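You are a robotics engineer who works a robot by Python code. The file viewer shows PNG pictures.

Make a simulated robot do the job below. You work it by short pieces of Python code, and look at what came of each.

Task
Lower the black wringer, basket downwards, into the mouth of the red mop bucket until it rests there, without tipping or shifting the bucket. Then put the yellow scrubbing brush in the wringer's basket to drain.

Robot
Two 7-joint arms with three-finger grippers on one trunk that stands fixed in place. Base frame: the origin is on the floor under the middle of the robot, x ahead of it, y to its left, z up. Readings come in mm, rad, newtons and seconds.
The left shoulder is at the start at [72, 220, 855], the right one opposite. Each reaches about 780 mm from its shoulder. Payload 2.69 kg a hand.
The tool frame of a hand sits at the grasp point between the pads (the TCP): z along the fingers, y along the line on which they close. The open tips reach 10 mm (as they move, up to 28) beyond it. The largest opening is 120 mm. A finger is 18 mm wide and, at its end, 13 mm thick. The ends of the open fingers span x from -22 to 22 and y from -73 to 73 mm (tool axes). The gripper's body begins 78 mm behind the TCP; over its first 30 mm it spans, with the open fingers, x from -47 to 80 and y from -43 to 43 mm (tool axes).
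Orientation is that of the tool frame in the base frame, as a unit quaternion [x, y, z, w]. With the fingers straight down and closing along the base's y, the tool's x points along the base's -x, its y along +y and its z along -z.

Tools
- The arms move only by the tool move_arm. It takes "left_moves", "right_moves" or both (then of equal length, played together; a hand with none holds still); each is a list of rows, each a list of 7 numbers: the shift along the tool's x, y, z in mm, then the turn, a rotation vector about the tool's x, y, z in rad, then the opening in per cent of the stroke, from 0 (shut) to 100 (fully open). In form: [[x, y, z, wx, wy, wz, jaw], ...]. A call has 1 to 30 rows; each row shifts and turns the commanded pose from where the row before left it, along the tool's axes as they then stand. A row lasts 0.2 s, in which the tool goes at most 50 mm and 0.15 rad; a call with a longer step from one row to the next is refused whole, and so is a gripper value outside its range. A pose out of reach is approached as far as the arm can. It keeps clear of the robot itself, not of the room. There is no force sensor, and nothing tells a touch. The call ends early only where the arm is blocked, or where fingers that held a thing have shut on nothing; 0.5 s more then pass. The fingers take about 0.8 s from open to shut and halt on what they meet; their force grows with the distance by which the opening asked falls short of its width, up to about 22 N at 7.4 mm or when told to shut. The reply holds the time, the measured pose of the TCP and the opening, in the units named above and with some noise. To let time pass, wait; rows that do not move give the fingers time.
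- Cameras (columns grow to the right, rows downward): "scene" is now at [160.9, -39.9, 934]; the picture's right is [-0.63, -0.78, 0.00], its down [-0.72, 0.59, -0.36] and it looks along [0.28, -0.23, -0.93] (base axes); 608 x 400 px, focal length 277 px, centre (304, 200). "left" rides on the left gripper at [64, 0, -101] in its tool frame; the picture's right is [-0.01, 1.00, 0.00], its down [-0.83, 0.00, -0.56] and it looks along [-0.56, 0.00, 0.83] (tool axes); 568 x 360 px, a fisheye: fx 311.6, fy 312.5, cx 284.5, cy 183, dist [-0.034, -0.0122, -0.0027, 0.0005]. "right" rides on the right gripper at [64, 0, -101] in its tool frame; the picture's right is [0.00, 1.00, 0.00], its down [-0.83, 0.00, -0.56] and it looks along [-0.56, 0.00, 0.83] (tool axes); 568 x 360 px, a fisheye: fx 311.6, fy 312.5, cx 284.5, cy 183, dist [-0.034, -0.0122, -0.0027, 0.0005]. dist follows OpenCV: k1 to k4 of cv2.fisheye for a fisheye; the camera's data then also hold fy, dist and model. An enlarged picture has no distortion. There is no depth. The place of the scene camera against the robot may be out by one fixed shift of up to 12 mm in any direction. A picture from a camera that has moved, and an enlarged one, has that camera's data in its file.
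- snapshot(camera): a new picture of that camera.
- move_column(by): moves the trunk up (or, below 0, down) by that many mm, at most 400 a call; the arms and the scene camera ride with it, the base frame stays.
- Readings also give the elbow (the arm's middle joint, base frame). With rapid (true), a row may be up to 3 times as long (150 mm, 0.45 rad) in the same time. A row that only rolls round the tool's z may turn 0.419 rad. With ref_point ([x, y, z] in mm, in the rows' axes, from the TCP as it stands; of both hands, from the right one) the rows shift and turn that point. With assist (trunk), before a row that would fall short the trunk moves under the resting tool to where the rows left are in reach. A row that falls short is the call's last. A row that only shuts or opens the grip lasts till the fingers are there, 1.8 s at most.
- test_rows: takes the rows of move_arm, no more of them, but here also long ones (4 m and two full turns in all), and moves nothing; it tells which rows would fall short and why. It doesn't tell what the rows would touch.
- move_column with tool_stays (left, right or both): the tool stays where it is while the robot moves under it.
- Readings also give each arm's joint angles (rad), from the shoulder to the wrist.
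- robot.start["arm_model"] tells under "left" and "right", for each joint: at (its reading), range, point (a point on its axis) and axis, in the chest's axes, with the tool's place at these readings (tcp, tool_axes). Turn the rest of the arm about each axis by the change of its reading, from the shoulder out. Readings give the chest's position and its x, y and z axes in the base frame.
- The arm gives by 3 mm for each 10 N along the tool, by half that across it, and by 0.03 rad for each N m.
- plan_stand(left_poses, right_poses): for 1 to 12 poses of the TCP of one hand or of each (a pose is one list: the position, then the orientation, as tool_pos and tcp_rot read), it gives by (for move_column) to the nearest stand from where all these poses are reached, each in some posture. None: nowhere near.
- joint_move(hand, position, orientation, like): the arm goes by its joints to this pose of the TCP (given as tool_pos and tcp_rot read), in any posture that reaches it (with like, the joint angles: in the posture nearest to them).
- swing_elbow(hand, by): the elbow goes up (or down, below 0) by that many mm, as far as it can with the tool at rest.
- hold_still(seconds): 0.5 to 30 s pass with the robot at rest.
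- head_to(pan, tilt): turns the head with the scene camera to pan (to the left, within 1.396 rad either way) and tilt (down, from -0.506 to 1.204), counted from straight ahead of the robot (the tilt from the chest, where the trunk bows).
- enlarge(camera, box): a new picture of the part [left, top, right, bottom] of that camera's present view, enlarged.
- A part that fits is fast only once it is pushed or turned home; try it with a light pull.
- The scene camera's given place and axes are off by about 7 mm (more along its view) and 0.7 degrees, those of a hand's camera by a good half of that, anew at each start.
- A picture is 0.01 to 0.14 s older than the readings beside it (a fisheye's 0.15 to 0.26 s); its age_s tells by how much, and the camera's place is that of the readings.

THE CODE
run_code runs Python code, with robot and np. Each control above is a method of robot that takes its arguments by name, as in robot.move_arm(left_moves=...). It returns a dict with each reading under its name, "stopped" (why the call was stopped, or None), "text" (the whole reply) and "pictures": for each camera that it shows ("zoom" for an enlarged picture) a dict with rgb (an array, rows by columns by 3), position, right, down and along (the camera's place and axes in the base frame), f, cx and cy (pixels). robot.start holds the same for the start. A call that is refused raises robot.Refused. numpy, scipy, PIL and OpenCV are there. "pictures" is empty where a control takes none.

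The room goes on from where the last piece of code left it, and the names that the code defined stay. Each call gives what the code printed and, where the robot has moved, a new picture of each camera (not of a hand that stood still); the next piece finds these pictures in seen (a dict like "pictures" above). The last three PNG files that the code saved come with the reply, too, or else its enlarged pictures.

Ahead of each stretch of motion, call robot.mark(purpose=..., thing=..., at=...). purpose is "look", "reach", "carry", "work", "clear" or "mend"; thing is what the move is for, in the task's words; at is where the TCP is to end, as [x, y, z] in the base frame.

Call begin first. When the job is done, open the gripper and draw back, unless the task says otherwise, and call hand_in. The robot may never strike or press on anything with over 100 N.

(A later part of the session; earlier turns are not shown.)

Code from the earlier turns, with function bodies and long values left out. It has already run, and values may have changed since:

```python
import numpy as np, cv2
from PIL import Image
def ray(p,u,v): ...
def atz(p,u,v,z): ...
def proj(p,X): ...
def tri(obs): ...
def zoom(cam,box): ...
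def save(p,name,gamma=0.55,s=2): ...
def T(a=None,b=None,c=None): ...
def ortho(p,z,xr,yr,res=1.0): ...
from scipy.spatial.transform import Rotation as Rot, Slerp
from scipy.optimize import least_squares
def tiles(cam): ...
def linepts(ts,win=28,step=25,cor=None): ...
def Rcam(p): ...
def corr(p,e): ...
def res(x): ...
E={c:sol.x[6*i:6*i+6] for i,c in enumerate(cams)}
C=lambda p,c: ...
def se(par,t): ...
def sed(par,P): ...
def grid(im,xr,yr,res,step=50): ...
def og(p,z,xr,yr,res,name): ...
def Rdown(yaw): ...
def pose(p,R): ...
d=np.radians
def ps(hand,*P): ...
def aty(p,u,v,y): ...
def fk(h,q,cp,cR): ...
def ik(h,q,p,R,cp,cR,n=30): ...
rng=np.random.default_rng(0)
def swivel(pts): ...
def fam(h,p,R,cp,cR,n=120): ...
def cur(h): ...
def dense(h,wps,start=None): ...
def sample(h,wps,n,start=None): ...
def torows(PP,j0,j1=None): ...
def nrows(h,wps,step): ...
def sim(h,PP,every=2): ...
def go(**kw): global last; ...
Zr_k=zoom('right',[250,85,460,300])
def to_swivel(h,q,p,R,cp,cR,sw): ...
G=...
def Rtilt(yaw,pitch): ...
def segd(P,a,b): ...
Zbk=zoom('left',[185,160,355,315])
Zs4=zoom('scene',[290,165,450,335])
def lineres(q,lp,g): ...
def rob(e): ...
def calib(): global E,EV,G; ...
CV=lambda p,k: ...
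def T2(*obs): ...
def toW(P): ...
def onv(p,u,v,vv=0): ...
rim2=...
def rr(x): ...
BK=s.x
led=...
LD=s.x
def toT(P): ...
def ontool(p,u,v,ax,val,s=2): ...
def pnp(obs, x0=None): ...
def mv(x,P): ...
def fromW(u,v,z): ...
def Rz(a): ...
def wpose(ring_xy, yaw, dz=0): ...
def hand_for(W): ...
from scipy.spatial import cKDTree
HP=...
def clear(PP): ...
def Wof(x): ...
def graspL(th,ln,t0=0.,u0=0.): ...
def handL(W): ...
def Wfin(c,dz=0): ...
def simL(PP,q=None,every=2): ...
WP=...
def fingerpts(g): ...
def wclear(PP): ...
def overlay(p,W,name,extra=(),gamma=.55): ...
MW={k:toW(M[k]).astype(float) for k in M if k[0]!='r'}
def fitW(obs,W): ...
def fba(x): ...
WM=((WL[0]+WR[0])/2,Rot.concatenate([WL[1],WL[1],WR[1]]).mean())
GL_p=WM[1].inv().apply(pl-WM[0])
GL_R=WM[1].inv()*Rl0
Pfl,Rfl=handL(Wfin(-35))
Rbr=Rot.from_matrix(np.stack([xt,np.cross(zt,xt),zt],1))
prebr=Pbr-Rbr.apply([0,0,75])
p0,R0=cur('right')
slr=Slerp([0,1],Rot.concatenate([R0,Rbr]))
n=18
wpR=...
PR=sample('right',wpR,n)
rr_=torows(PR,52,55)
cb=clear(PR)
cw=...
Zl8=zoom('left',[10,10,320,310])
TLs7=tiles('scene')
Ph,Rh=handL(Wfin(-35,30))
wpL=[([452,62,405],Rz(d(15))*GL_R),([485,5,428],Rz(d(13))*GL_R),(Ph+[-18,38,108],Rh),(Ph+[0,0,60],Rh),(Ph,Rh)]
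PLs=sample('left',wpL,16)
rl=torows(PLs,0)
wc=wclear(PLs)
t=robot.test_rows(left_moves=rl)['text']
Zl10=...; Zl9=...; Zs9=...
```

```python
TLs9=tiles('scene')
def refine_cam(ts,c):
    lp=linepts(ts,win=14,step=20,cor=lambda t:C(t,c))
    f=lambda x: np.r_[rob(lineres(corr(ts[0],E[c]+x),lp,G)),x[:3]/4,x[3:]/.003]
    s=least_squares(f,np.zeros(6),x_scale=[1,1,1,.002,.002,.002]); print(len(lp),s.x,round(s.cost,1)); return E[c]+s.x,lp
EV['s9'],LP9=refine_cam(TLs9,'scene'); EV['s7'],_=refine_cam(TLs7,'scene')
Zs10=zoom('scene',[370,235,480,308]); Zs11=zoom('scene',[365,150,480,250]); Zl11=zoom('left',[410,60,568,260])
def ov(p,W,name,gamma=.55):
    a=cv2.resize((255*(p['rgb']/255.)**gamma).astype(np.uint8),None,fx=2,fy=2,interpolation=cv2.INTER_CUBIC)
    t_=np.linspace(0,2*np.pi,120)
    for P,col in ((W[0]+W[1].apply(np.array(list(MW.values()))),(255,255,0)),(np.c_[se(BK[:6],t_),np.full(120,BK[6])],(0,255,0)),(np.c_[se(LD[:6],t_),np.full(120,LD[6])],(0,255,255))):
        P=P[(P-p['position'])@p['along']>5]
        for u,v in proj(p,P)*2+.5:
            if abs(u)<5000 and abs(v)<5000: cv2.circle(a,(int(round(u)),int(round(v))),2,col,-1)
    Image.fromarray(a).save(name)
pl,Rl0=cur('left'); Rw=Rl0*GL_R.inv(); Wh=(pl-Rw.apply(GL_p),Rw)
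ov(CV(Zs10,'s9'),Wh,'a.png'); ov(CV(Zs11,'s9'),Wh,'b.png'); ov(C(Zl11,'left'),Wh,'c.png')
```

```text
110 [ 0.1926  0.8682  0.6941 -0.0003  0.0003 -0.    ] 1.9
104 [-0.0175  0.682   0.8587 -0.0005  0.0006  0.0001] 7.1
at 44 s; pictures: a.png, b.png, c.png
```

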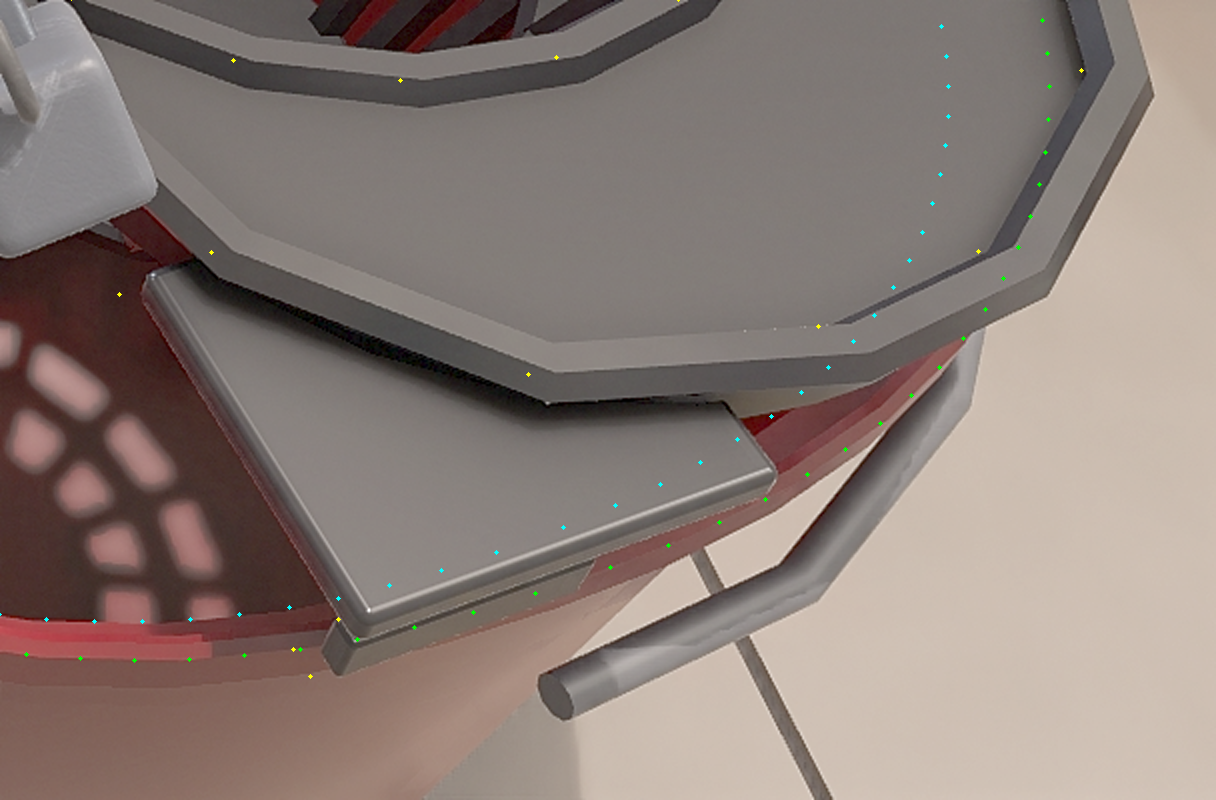

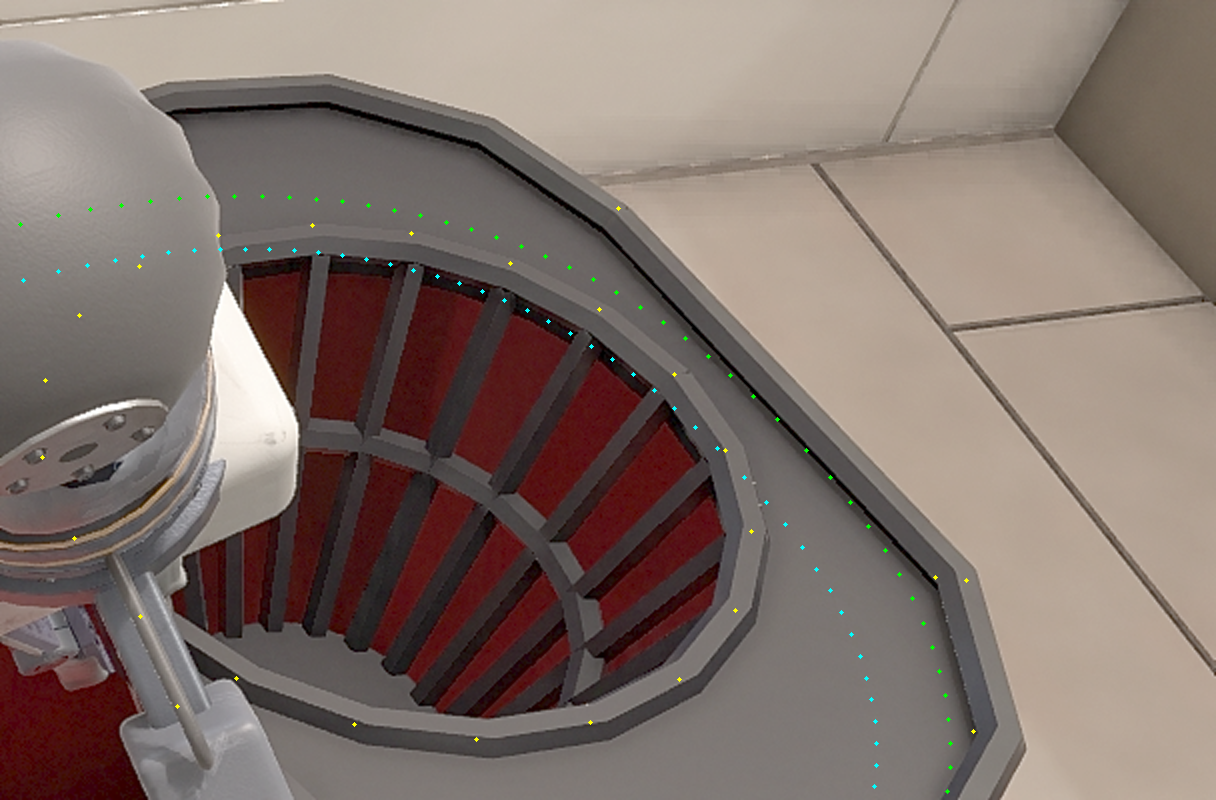

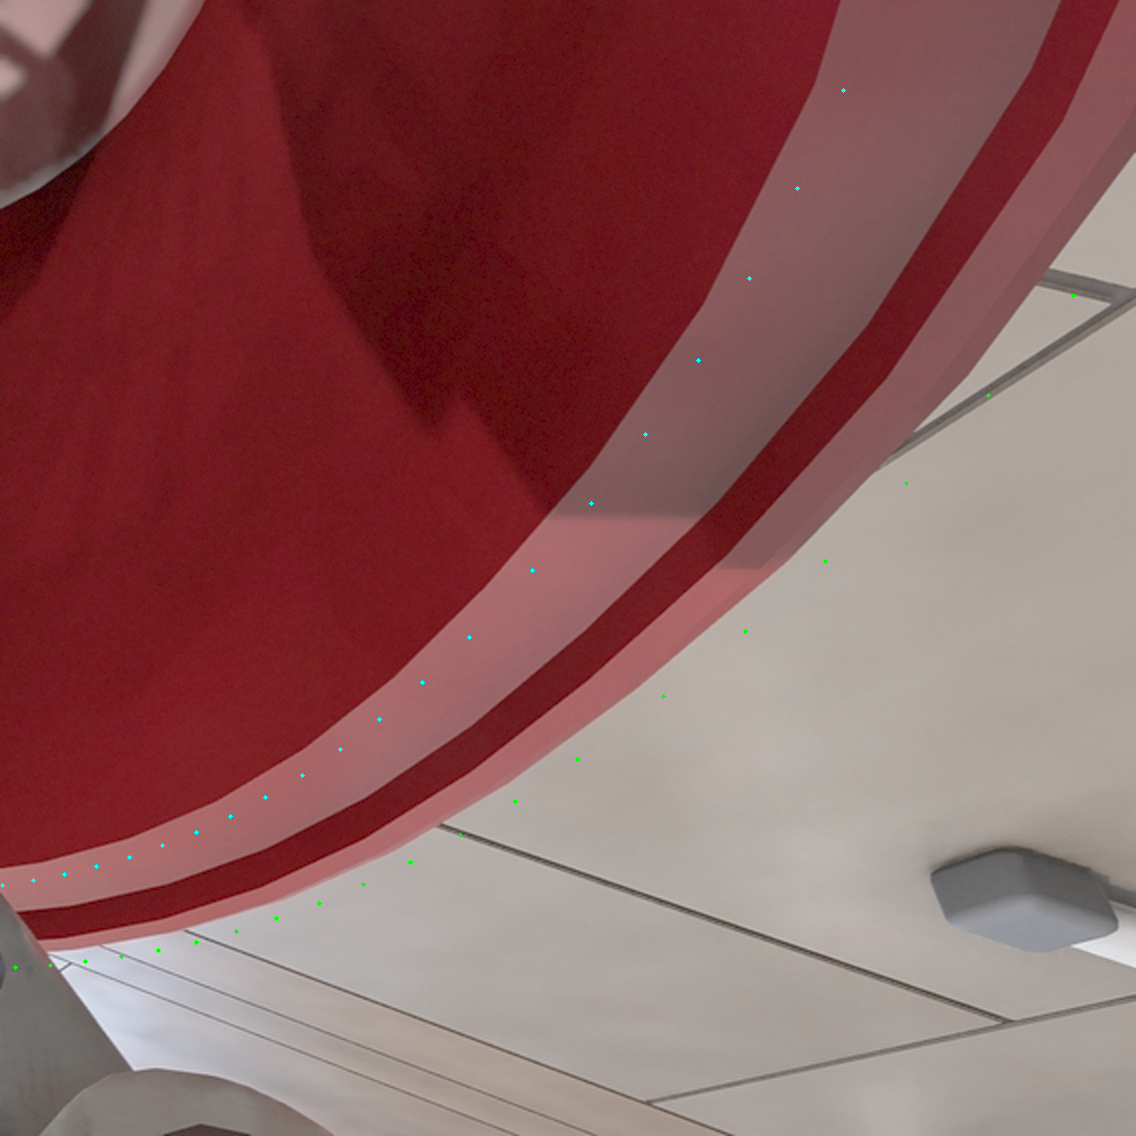

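```python
Zl9b=Zl9
WOBS=[('s9',Zs10,dict(k14=(253,60),k15=(420,79),k16=(580,56),o2=(229,252),o1=(551,372),A=(848,323),B=(1014,245),C=(1113,62),ntop=(368,614),nhook=(340,676),nhookin=(323,650),nroot=(143,292))),
      ('s9',Zs11,dict(D=(946,573),C=(996,727),k0=(688,372),k14=(370,724),k15=(492,739),k16=(607,722),k17=(697,678),k18=(751,610))),
      ('l9',Zl9,dict(k12=(875,458),k13=(668,274),k14=(426,128),k15=(233,84),k16=(163,132),o3=(987,462),k0=(461,549))),
      ('l9',Zl10,dict(o4=(358,600),ftop=(522,832),fhookin=(622,540),froot=(503,345)))]
RIM=[(k,p,pts) for k,(p,pts) in rim2.items()]+[('l9',Zl11,[(1136,152),(965,382),(790,557),(635,690),(505,787)]),('s9',Zs10,[(5,653),(80,658),(150,659),(210,657)]),('s9',Zs9,[(202,370),(210,440),(245,520),(300,585),(380,640),(470,675)])]
LED=[(k,p,pts if k!='r1' else pts[:8]) for k,(p,pts) in led.items()]+[('l9',Zl11,[(838,0),(815,82),(703,306),(592,467),(485,588),(395,676),(303,750),(215,801),(130,838),(45,862)]),('l9',Zl9,[(398,213),(447,290),(503,372),(560,445),(618,505),(680,572)]),
     ('s3',Zs4,[(301,280),(325,200),(400,138),(500,95),(630,78),(740,91),(830,127),(320,390)])]
TOP=[('l9',Zl11,[(1118,0),(1060,125),(887,379),(730,555),(592,680),(472,771),(363,838),(260,888),(165,918),(70,936)]),('l9',Zl10,[(472,118),(648,157)]),('s3',Zs4,[(400,104),(500,68),(620,50),(720,55),(820,85)]),('r1',Zr_k,[(200,903),(300,955),(400,987),(510,1005),(620,997),(740,958),(850,905)]),('s9',Zs10,[(5,637),(80,642),(150,643)])]
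EV['l9']=E['left'].copy(); vk=['s0','r0','l0','r1','s3','s9','l9','l3']
def curveres(p,pts,par,z):
    P=np.c_[se(par,np.linspace(0,2*np.pi,721)),np.full(721,z)]; r=[]
    for u,v in pts:
        o,dd=ray(p,u/2-.25,v/2-.25); D=P-o; tpar=D@dd; ang=np.linalg.norm(D-np.outer(tpar,dd),axis=1)/np.maximum(tpar,1e-3)
        i=min(ang.argmin(),719); nrm=np.cross(D[i],D[i+1]); nrm/=np.linalg.norm(nrm); e=nrm@dd*tpar[i]
        r.append(e/(0.4+tpar[i]*.0007))
    return np.array(r)
def fj(x,parts=False):
    W=(Wh[0]+x[:3],Rot.from_rotvec(x[3:6])*Wh[1]); cx,cy,a,b,n_,yaw,z0,d1,z1,d2,z2=x[6:17]
    ev={k:EV[k]+x[17+6*i:23+6*i] for i,k in enumerate(vk)}; r={}
    r['w']=np.concatenate([((proj(corr(p,ev[k]),W[0]+W[1].apply(MW[m]))[0]*2+.5-uv)/(2*p['f']))/(0.001+0.4/np.linalg.norm(W[0]+W[1].apply(MW[m])-p['position'])) for k,p,o in WOBS for m,uv in o.items()])
    for nm,S_,par,z in (('rim',RIM,[cx,cy,a,b,n_,yaw],z0),('led',LED,[cx,cy,a-d1,b-d1,n_,yaw],z1),('top',TOP,[cx,cy,a-d2,b-d2,n_,yaw],z2)):
        r[nm]=np.concatenate([curveres(corr(p,ev[k]),pts,par,z) for k,p,pts in S_])
    P=se([cx,cy,a,b,n_,yaw],np.linspace(0,2*np.pi,1500)); uv=proj(corr(Zbk,ev['l3']),np.c_[P,np.full(len(P),z0)])*2+.5
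    r['side']=np.array([(uv[:,0].min()-79)*.6,(uv[:,0].max()-1078)*.6,(uv[uv[:,0].argmin(),1]-963)*.4,(uv[uv[:,0].argmax(),1]-953)*.4])
    if parts: return r,W,ev
    pri=[np.r_[x[17+6*i:20+6*i]/(4 if k=='l9' else 1),x[20+6*i:23+6*i]/(.005 if k=='l9' else .001)] for i,k in enumerate(vk)]
    return np.concatenate([rob(v) for v in r.values()]+pri)
xs=np.r_[1,1,1,.01,.01,.01,1,1,1,1,.02,.01,1,1,1,1,1,np.tile([1,1,1,.003,.003,.003],len(vk))]
x0=np.r_[0,-3,3,0,0,0,609.5,-226.4,150.3,167.3,2.28,.175,286,12.5,276,3.5,286,np.zeros(6*len(vk))]
x0[17+6*6:20+6*6]=Rcam(Zl9).T@[0,-3,3]
sj=least_squares(fj,x0,x_scale=xs,diff_step=None,max_nfev=25)
r_,Wj,evj=fj(sj.x,True); print(sj.cost,sj.x[:6],sj.x[6:17],Rcam(Zl9)@sj.x[53:56],sj.x[56:59],sep='\n'); print({k:np.sqrt(np.mean(v**2)).round(2) for k,v in r_.items()})
cov=np.linalg.inv(sj.jac.T@sj.jac); print(np.sqrt(np.diag(cov))[:17])
BKj=sj.x[6:17]; RB=Rz(BKj[5]); B0=np.array([BKj[0],BKj[1],0])
toB=lambda P: RB.inv().apply(P-B0)
print(np.degrees((RB.inv()*Wj[1]).as_euler('ZYX')),{k:toB(Wj[0]+Wj[1].apply(MW[k])).round(1) for k in ('nhookin','fhookin','seam')})
```

```text
101.32962352541907
[-4.4046 -1.2583  4.7432  0.0008  0.0099  0.0043]
[ 609.902  -226.206   150.6302  167.6006    2.2617    0.161   286.7789   12.201   274.1442    3.2817  285.8588]
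[-0.2634  1.2464  3.4384]
[ 0.0034 -0.0038  0.0005]
{'w': np.float64(10.28), 'rim': np.float64(0.97), 'led': np.float64(1.32), 'top': np.float64(0.84), 'side': np.float64(0.55)}
[0.8246 0.8491 0.831  0.0038 0.0034 0.0027 0.7131 0.5841 0.3476 0.4015 0.0114 0.0065 0.8314 0.2364 0.921  0.3589 0.9232]
[0.6291 0.7674 0.1282] {'nhookin': array([-156.2,   55.3,  311.5]), 'fhookin': array([148.6,  58.7, 307.6]), 'seam': array([  55. , -132.5,  337.9])}
at 44 s; pictures: none, as the robot has not moved
```

```python
i=0
for k,p,o in WOBS:
    for m in o: print(k,m,r_['w'][2*i:2*i+2].round(1),end=' | '); i+=1
    print()
for nm,S_ in (('rim',RIM),('led',LED),('top',TOP)):
    i=0
    for k,p,pts in S_: print(nm,k,r_[nm][i:i+len(pts)].round(1)); i+=len(pts)
```

```text
s9 k14 [32.1  3. ] | s9 k15 [30.6 -5.1] | s9 k16 [ 23.6 -12.1] | s9 o2 [ 1.1 -0.5] | s9 o1 [ 1.2 -0.2] | s9 A [ 0.3 -0.3] | s9 B [-0.8 -0.1] | s9 C [-0.5  0.2] | s9 ntop [0.1 0.9] | s9 nhook [-0.2  0.4] | s9 nhookin [-0.2  0.1] | s9 nroot [-0.2  0.1] | 
s9 D [ 1.9 -0.5] | s9 C [-0.3 -0.2] | s9 k0 [-0.2 -0.5] | s9 k14 [31.8  3. ] | s9 k15 [30.3 -5.4] | s9 k16 [ 23.8 -12.4] | s9 k17 [ 14.8 -19.3] | s9 k18 [  4.5 -22.5] | 
l9 k12 [0.5 1.3] | l9 k13 [-0.3  0.2] | l9 k14 [-0.8 -0.1] | l9 k15 [ 1.7 -0.4] | l9 k16 [ 0.2 -0.2] | l9 o3 [0.6 1.2] | l9 k0 [-5.3 -0.1] | 
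l9 o4 [-1.2 -2.2] | l9 ftop [0.7 0.3] | l9 fhookin [0.2 0.2] | l9 froot [-0.5 -0.7] | 
rim s0 [ 0.3  0.5 -0.4 -1.4 -0.6  0.2  0.7  0.5  0.8  0.5  0.2 -0.   1.   1.1  1.1  0.7 -0.  -0.5 -0.   1.3  1.3  0.1 -0.2]
rim r0 [-0.8 -0.5  0.9  1.4 -0.2  0.4  0.4 -0.  -0.9 -0.5 -0.3  0.8 -0.5 -2.8 -1.7  0.7  0.4  0.2 -0.7 -1.1  0.1  0.1]
rim l0 [ 0.7  0.6 -0.8 -0.2  1.   0.  -0.1 -1.9 -0.6 -0.4  0.6  1.4  1.5  2.9  0.9 -0.2 -0.4 -1.2 -0.1  0.1  0.4]
rim r1 [ 0.1  0.3 -0.3 -1.6 -2.4 -2.5  0.6  1.4  0.1 -0.2 -2.3  0.1  2.2  0.1 -0.6  0.3  0.9  0.4  0.5 -1.  -1.7]
rim s3 [ 0.5  0.  -0.4 -1.6 -0.9 -1.   0.3  0.2 -1.  -0.  -0.5 -2.3 -1.4 -0.5 -0.4  0. ]
rim l9 [0.8 0.9 0.  0.  0.3]
rim s9 [ 0.2 -0.1 -0.3 -0.3]
rim s9 [-0.8  1.   1.  -0.6 -1.8 -1.4]
led s0 [ 0.3  0.1 -0.   1.6  0.6 -0.4  0.  -0.1 -0.3 -0.2 -0.3]
led r0 [-1.5 -0.2 -0.  -1.   0.2 -0.3 -0.2  0.7  0.4  0.6  1.6  1.9  0.7 -0.6 -0.8]
led r1 [-0.3  2.3  1.7  0.4  0.1  2.5  4.6  5.2]
led l9 [ 0.1  0.7  0.2 -0.1 -0.5 -0.7 -0.3 -0.5 -0.   0.2]
led l9 [-1.2 -1.3 -0.2  0.4 -1.8  1.2]
led s3 [ 0.   1.7 -0.9  1.3 -0.2 -0.6 -1.   2.4]
top l9 [-0.4  0.2 -0.  -0.1 -0.1 -0.5 -0.5  0.2  0.2 -0. ]
top l9 [0.5 0.1]
top s3 [-0.   0.3 -0.1  0.7  0.8]
top r1 [-0.7 -2.3 -2.9  0.1  1.4 -0.   0.1]
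top s9 [0.5 0.2 0.1]
at 44 s; pictures: none, as the robot has not moved
```

```python
for j in (0,1):
    k,p,o=WOBS[j]; WOBS[j]=(k,p,{(('k%d'%(int(m[1:])-1)) if m[0]=='k' and m!='k0' else m):uv for m,uv in o.items()})
WOBS[2][2].pop('k0'); LED=[(k,p,pts if k!='r1' else pts[:5]) for k,p,pts in LED]
sj=least_squares(fj,sj.x,x_scale=xs,max_nfev=25)
r_,Wj,evj=fj(sj.x,True); print(sj.cost,sj.x[:6],sj.x[6:17],sep='\n'); print({k:np.sqrt(np.mean(v**2)).round(2) for k,v in r_.items()})
BKj=sj.x[6:17]; RB=Rz(BKj[5]); B0=np.array([BKj[0],BKj[1],0])
print(np.degrees((RB.inv()*Wj[1]).as_euler('ZYX')),{k:toB(Wj[0]+Wj[1].apply(MW[k])).round(1) for k in ('nhookin','fhookin','seam')})
def rel(x):
    W=(Wh[0]+x[:3],Rot.from_rotvec(x[3:6])*Wh[1]); R=Rz(x[11]); return np.concatenate([R.inv().apply(W[0]+W[1].apply(MW[k])-[x[6],x[7],x[12]]) for k in ('nhookin','fhookin')])
cov=np.linalg.inv(sj.jac.T@sj.jac); print(np.std([rel(x) for x in rng.multivariate_normal(sj.x,cov,200)],0))
GL_p=Wj[1].inv().apply(pl-Wj[0]); GL_R=Wj[1].inv()*Rl0
Lc=corr(Zl9,evj['l9']); CAMW=(Wj[1].inv().apply(Lc['position']-Wj[0]),Wj[1].inv()*Rot.from_matrix(Rcam(Lc))); print(CAMW[0])
```

```text
55.9359414018666
[-4.2908 -1.4752  4.387  -0.0007  0.0086  0.0048]
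[ 609.9896 -226.26    150.644   167.6546    2.2615    0.161   286.6352   12.1737  273.8651    3.3083  285.7114]
{'w': np.float64(0.69), 'rim': np.float64(0.97), 'led': np.float64(0.93), 'top': np.float64(0.83), 'side': np.float64(0.55)}
[0.6539 0.7111 0.0358] {'nhookin': array([-156.3,   55.2,  311. ]), 'fhookin': array([148.5,  58.8, 307.4]), 'seam': array([  55. , -132.4,  337.9])}
[0.589  1.2875 0.7525 0.6026 1.2709 0.6729]
[-91.9162  36.246  177.3201]
at 44 s; pictures: none, as the robot has not moved
```

```python
def Wf2(c,dz,du=0): 
    R=Rz(BKj[5]+d(.3)); return (B0+RB.apply([du-.4,c+91,BKj[6]-110.3+dz]),R)
P1,R1_=handL(Wf2(-34,14)); print(P1-pl)
rl=torows(sample('left',[(P1,R1_)],4),0)
robot.mark(purpose='carry',thing='black wringer',at=handL(Wf2(-34,3))[0].tolist())
go(left_moves=rl)
pl,Rl0=cur('left'); Rw=Rl0*GL_R.inv(); Wh=(pl-Rw.apply(GL_p),Rw); print(pl-P1,{k:toB(Wh[0]+Wh[1].apply(MW[k])).round(1) for k in ('nhookin','fhookin','seam')})
Zs12=zoom('scene',[370,240,480,313]); Zl12=zoom('left',[265,235,345,312]); Zl13=zoom('left',[410,90,568,290]); Zs13=zoom('scene',[365,155,480,255])
def leftcam(p,W):
    q=dict(p); q['position']=W[0]+W[1].apply(CAMW[0]); q['right'],q['down'],q['along']=(W[1]*CAMW[1]).as_matrix().T; return q
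BK=np.r_[BKj[:7]]; LD=np.r_[BKj[:2],BKj[2:4]-BKj[7],BKj[4:6],BKj[8]]
ov(corr(Zs12,evj['s9']),Wh,'a.png'); ov(leftcam(Zl12,Wh),Wh,'b.png',.7); ov(leftcam(Zl13,Wh),Wh,'c.png')
```

```text
[  3.8715   0.582  -19.7012]
time_s: 44.9
left_tool_pos: [604.3, -174.5, 300.0]
left_tcp_rot: [-0.072, 0.96, -0.182, 0.198]
left_finger_gap: 13.6
left_joint angles: [2.25, -0.288, 1.1, 0.887, 1.335, 0.703, -1.569]
left_elbow: [396.7, 113.0, 592.7]
right_tool_pos: [236.4, -419.6, 127.2]
right_tcp_rot: [0.866, 0.379, -0.301, 0.129]
right_finger_gap: 65.4
right_joint angles: [1.916, 0.916, 0.778, 1.693, 1.115, 1.168, 0.311]
right_elbow: [286.5, -438.4, 538.5]
left joints allow a turn about the tool's z of: [1.396, -5.061]
trunk travel left (down, up): [-23.0, 415.0]
chest position: [112.9, 0.1, 662.0]
chest axes: [[0.6744, 0.0, -0.7384], [0.0, 1.0, 0.0], [0.7384, 0.0, 0.6744]]
head pan, tilt: [-0.152, 0.799]
[-0.8715 -2.182   2.4012] {'nhookin': array([-153.5,   53.2,  291.8]), 'fhookin': array([151.3,  56.7, 291.9]), 'seam': array([  57.4, -134.4,  322.3])}
at 45 s; pictures: scene, left, a.png, b.png, c.png
```

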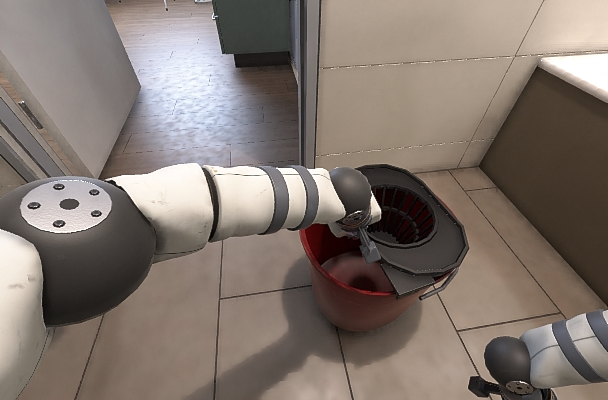

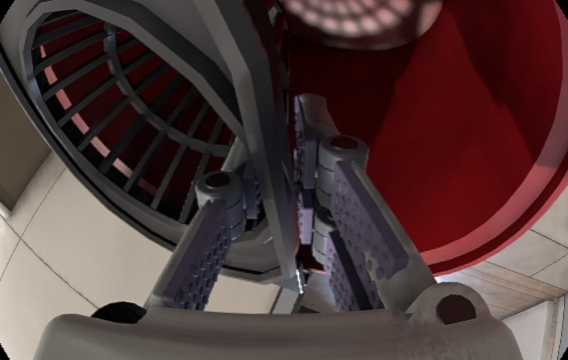

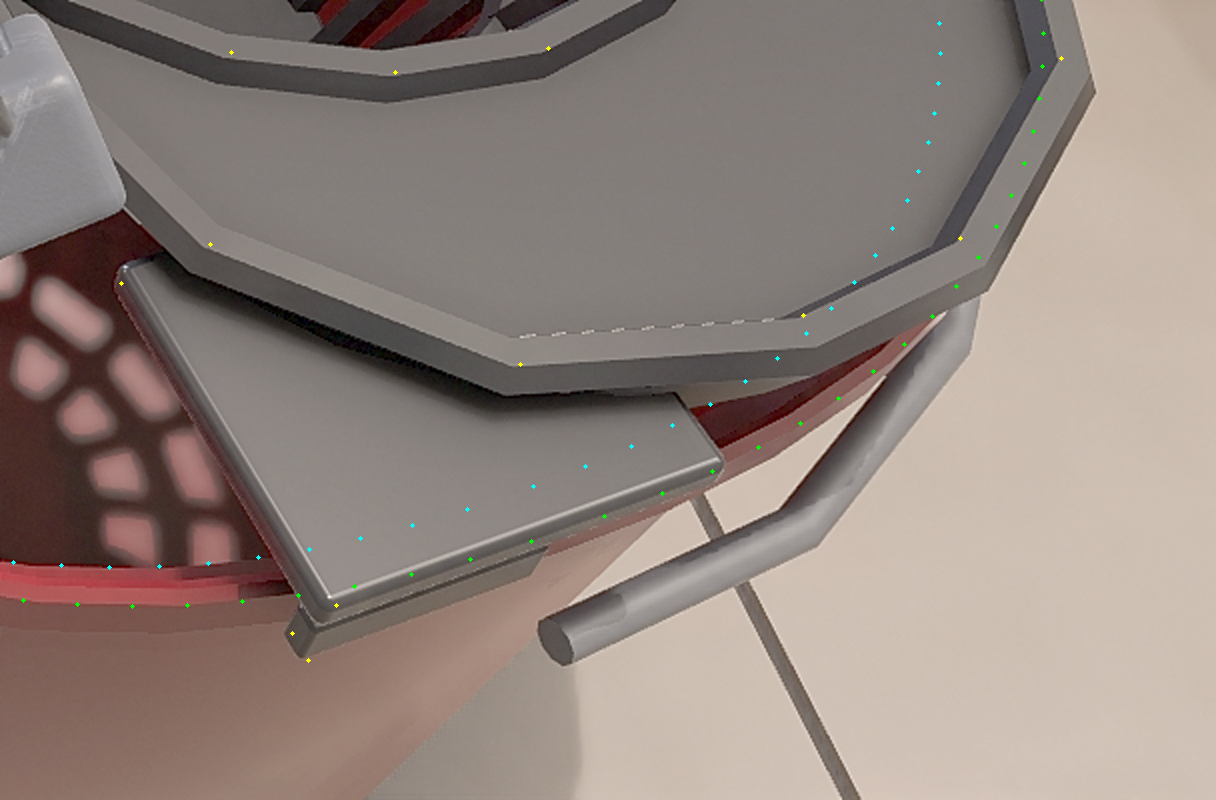

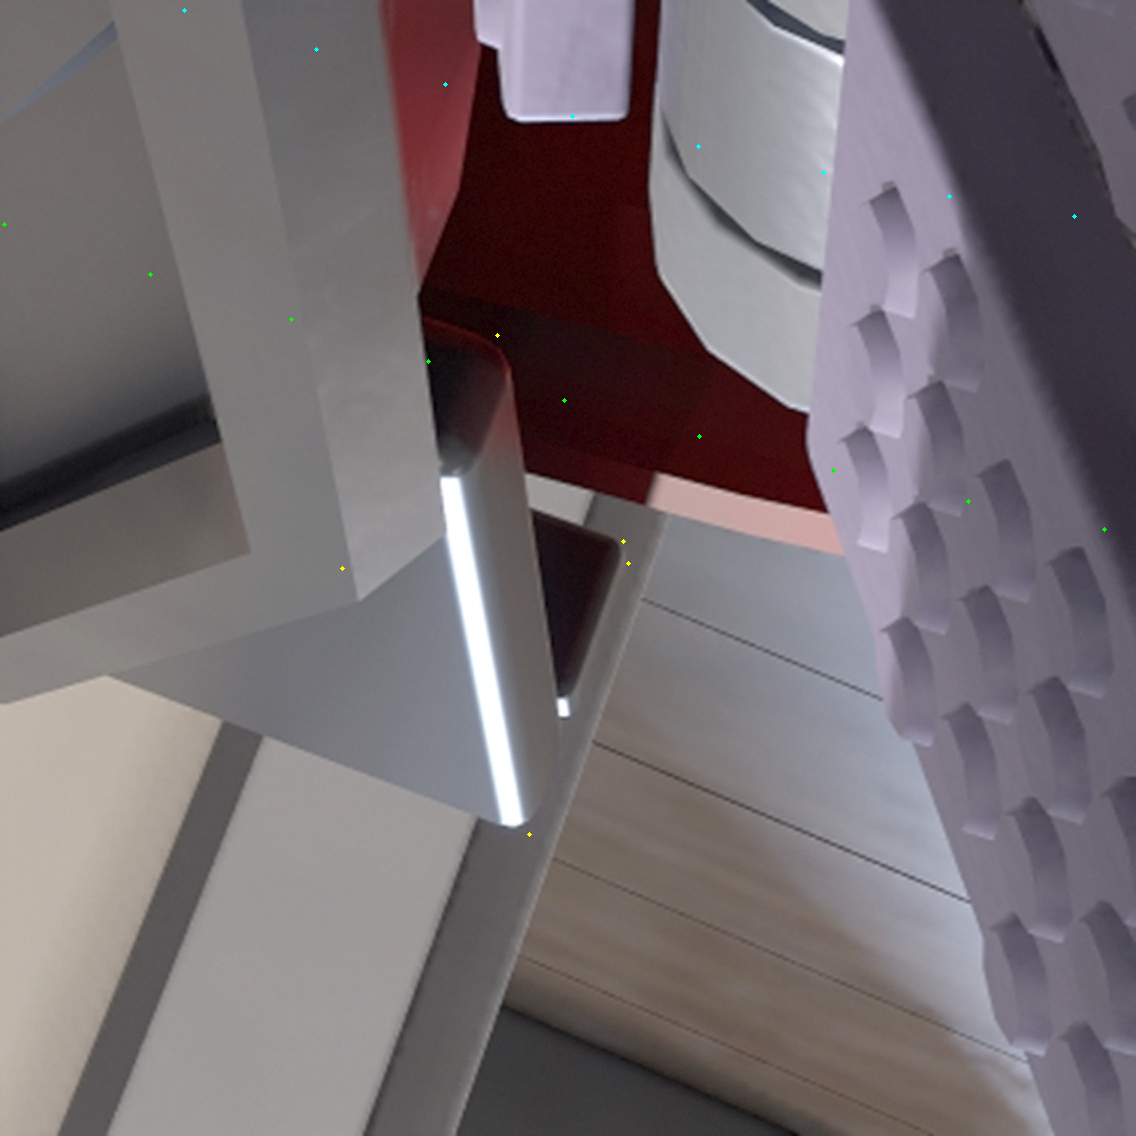

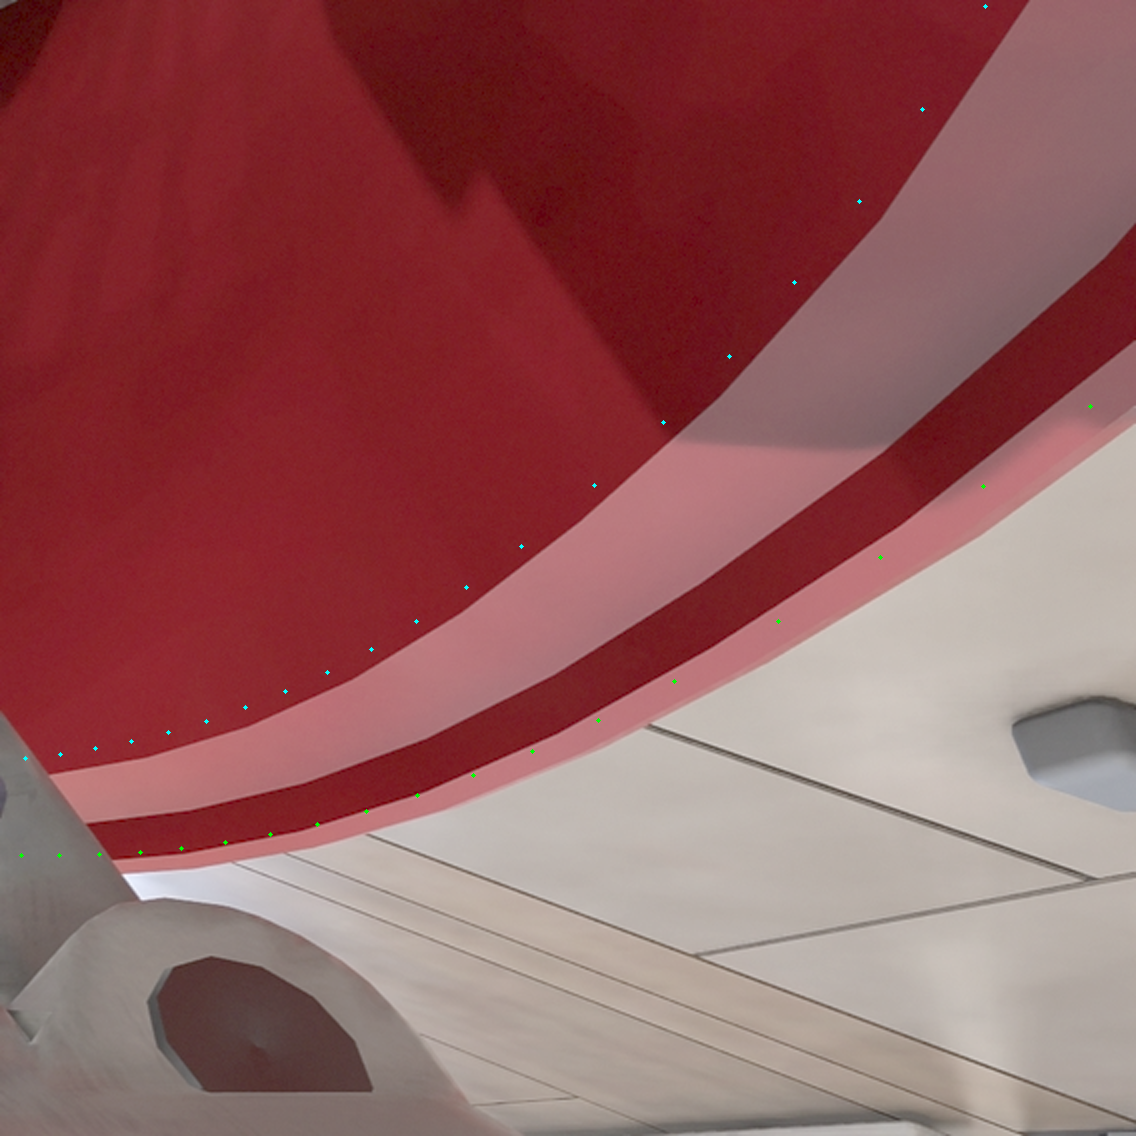

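```python
def fitrel(Wg,sobs,lcur,scur):
    par=lambda dd:[BKj[0],BKj[1],BKj[2]-dd,BKj[3]-dd,BKj[4],BKj[5]]
    CUR={'rim':(par(0),BKj[6]),'led':(par(BKj[7]),BKj[8]),'top':(par(BKj[9]),BKj[10])}
    def f(x):
        W=(Wg[0]+x[:3],Rot.from_rotvec(x[3:6])*Wg[1]); es=evj['s9']+x[6:12]
        r=[((proj(corr(p,es),W[0]+W[1].apply(MW[m]))[0]*2+.5-uv)/(2*p['f']))/0.0018 for p,o in sobs for m,uv in o.items()]
        r+=[curveres(leftcam(p,W),pts,*CUR[nm]) for nm,p,pts in lcur]
        r+=[curveres(corr(p,es),pts,*CUR[nm]) for nm,p,pts in scur]
        return np.r_[np.concatenate(r),x[6:9]/.5,x[9:12]/.0007]
    s=least_squares(f,np.zeros(12),x_scale=[1,1,1,.01,.01,.01]*2); print(np.sqrt(np.mean(s.fun**2)).round(2),np.abs(s.fun).max().round(1),s.x[:6])
    W=(Wg[0]+s.x[:3],Rot.from_rotvec(s.x[3:6])*Wg[1])
    print(np.degrees((RB.inv()*W[1]).as_euler('ZYX')),{k:toB(W[0]+W[1].apply(MW[k])).round(1) for k in ('nhookin','fhookin','seam')}); return W
Wk=fitrel(Wh,[(Zs12,dict(k13=(221,58),k14=(386,75),k15=(540,51),o2=(197,247),o1=(507,367),A=(795,318),B=(955,239),C=(1054,60),ntop=(329,604),nhook=(302,660),nhookin=(285,634),nroot=(114,285)))],
  [('led',Zl13,[(1028,0),(882,218),(718,402),(580,522),(465,611),(352,680),(247,727),(145,758),(52,774)]),('top',Zl13,[(1136,340),(905,524),(720,645),(575,730),(430,793),(300,831),(185,852)]),('rim',Zl13,[(1136,408),(985,532),(765,664),(605,747)]),('top',Zl12,[(657,472),(740,496),(828,514)])],
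  [('rim',Zs12,[(20,600),(130,605),(200,605)])])
```

```text
0.38 1.0 [-0.1459  0.0208 -3.4677 -0.0022  0.0111 -0.0021]
[ 0.5174  0.6583 -0.2958] {'nhookin': array([-152.5,   53.6,  290. ]), 'fhookin': array([152.3,  56.4, 286.7]), 'seam': array([  58.3, -134.4,  318.2])}
at 45 s; pictures: none, as the robot has not moved
```

```python
dR=Rot.from_rotvec(RB.apply([d(.4),d(-.6),0]))
P2=pl+[0,0,-11.5]
rl=torows(sample('left',[(P2,dR*Rl0)],4),0)
robot.mark(purpose='carry',thing='black wringer',at=P2.tolist())
go(left_moves=rl)
pl2,Rl2=cur('left'); print(pl2-pl,np.degrees(RB.inv().apply((Rl2*Rl0.inv()).as_rotvec())))
dRm=Rl2*Rl0.inv(); Wh=(pl2+dRm.apply(Wk[0]-pl),dRm*Wk[1])
Zs14=zoom('scene',[365,240,475,313]); Zl14=zoom('left',[265,235,345,312]); Zl15=zoom('left',[410,110,568,310])
ov(corr(Zs14,evj['s9']),Wh,'a.png'); ov(leftcam(Zl14,Wh),Wh,'b.png',.6); ov(leftcam(Zl15,Wh),Wh,'c.png')
```

```text
time_s: 46.0
left_tool_pos: [605.4, -174.4, 288.1]
left_tcp_rot: [-0.07, 0.961, -0.18, 0.199]
left_finger_gap: 13.6
left_joint angles: [2.22, -0.305, 1.087, 0.845, 1.328, 0.689, -1.583]
left_elbow: [389.9, 108.7, 585.7]
right_tool_pos: [236.4, -419.6, 127.2]
right_tcp_rot: [0.866, 0.379, -0.301, 0.129]
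right_finger_gap: 65.4
right_joint angles: [1.916, 0.916, 0.778, 1.693, 1.115, 1.168, 0.311]
right_elbow: [286.5, -438.4, 538.5]
left joints allow a turn about the tool's z of: [1.396, -5.061]
trunk travel left (down, up): [-23.0, 415.0]
chest position: [112.8, 0.1, 662.0]
chest axes: [[0.6744, 0.0, -0.7384], [0.0, 1.0, 0.0001], [0.7384, 0.0, 0.6744]]
head pan, tilt: [-0.152, 0.799]
[  1.1   0.1 -11.9] [ 0.2727 -0.1583 -0.1621]
at 46 s; pictures: scene, left, a.png, b.png, c.png
```

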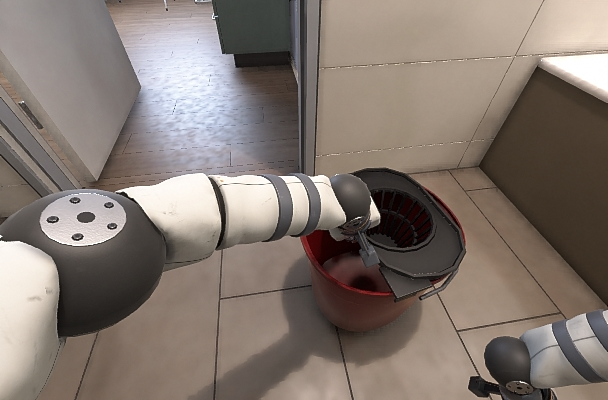

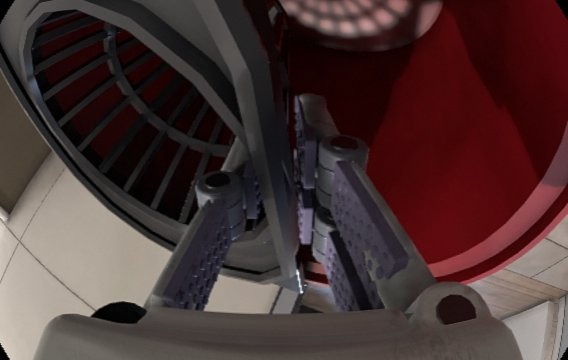

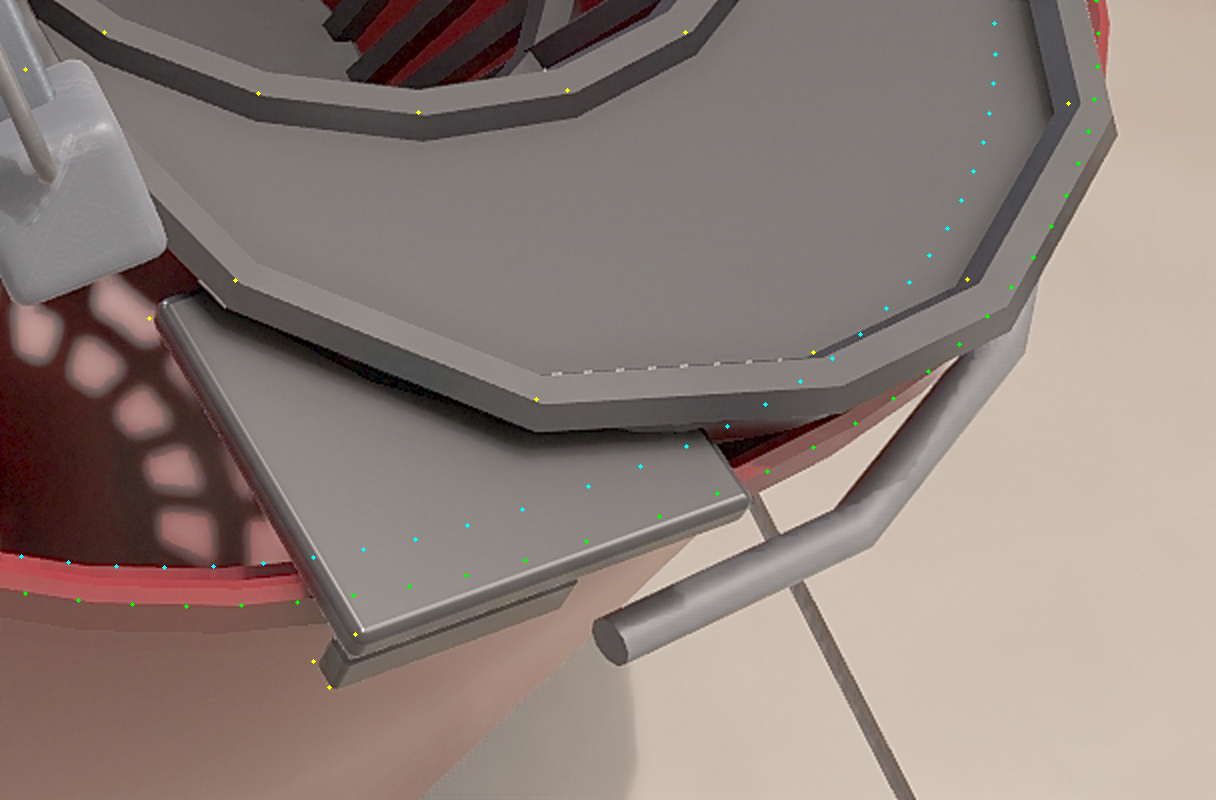

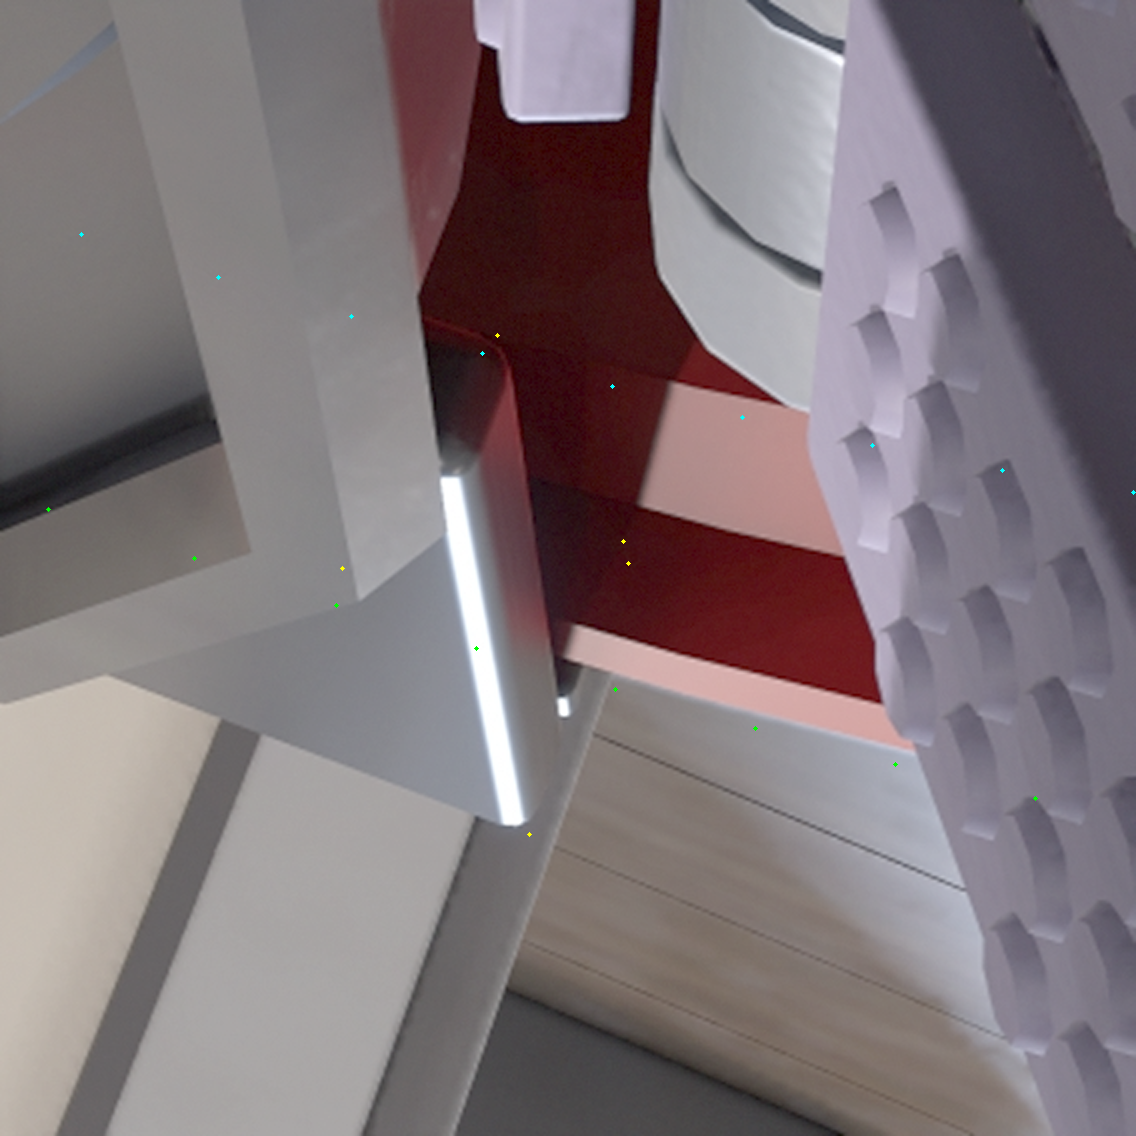

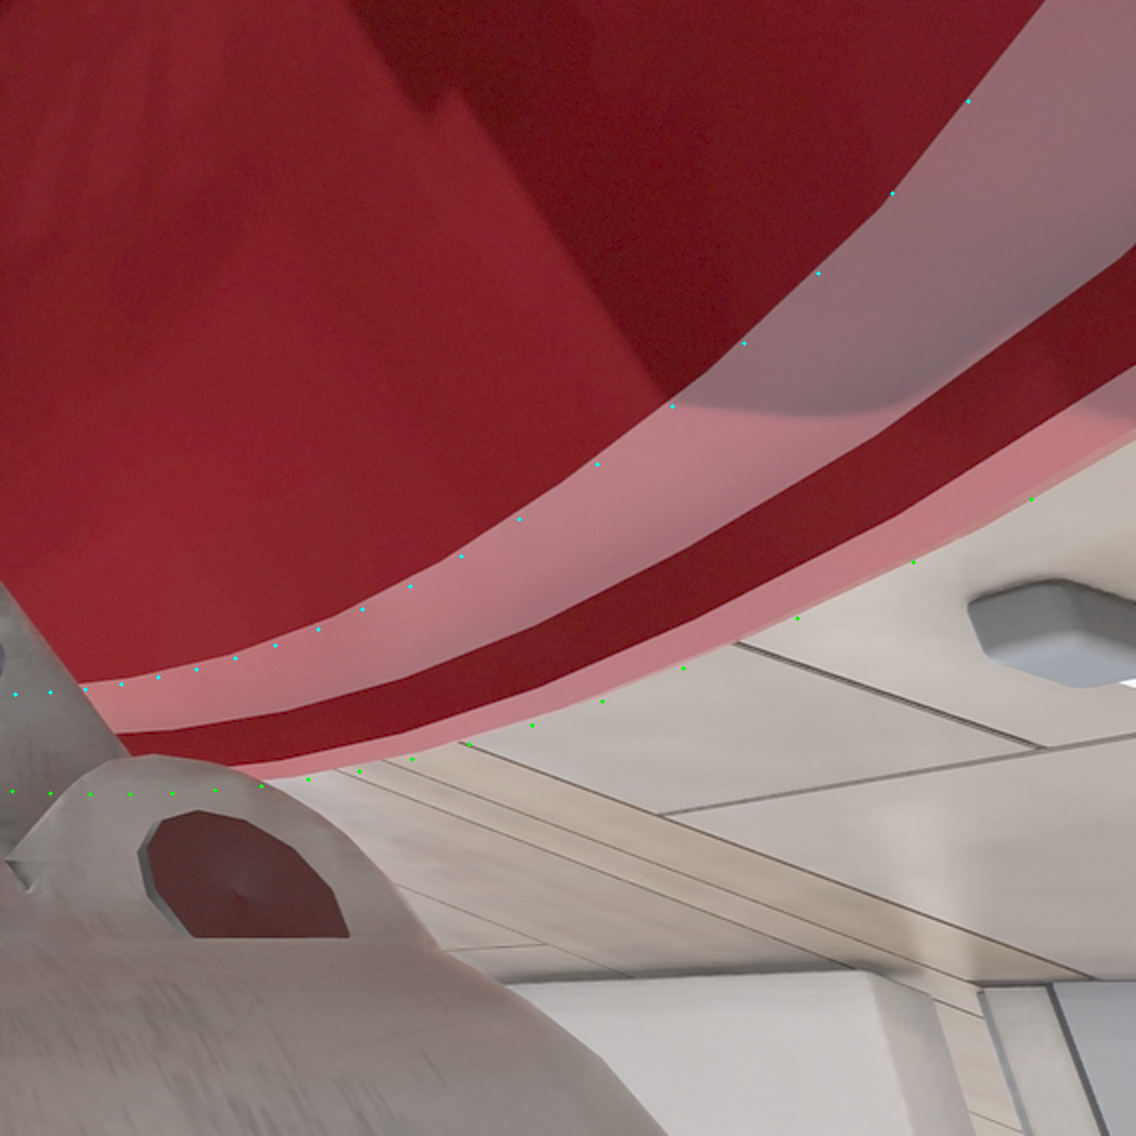

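```python
sh=Rl2.inv().apply([0,0,-1.5]).tolist()
robot.mark(purpose='clear',thing='black wringer',at=(pl2+[0,0,-1.5]).tolist())
go(left_moves=[sh+[0,0,0,0],[0,0,0,0,0,0,36]])
Zs15=zoom('scene',[365,240,475,313]); Zs16=zoom('scene',[360,160,475,260]); Zl16=zoom('left',[265,235,345,312])
ov(corr(Zs15,evj['s9']),Wh,'a.png'); ov(corr(Zs16,evj['s9']),Wh,'b.png'); ov(leftcam(Zl16,Wh),Wh,'c.png',.6)
```

```text
time_s: 46.9
left_tool_pos: [605.4, -174.9, 286.1]
left_tcp_rot: [-0.071, 0.962, -0.174, 0.199]
left_finger_gap: 42.6
left_joint angles: [2.21, -0.316, 1.087, 0.82, 1.337, 0.695, -1.602]
left_elbow: [389.9, 104.1, 583.7]
right_tool_pos: [236.4, -419.6, 127.2]
right_tcp_rot: [0.866, 0.379, -0.301, 0.129]
right_finger_gap: 65.4
right_joint angles: [1.916, 0.916, 0.778, 1.693, 1.115, 1.168, 0.311]
right_elbow: [286.5, -438.4, 538.5]
left joints allow a turn about the tool's z of: [1.396, -5.061]
trunk travel left (down, up): [-23.0, 415.0]
chest position: [112.8, 0.1, 662.0]
chest axes: [[0.6745, 0.0, -0.7383], [0.0, 1.0, 0.0], [0.7383, 0.0, 0.6745]]
head pan, tilt: [-0.152, 0.799]
at 47 s; pictures: scene, left, a.png, b.png, c.png
```

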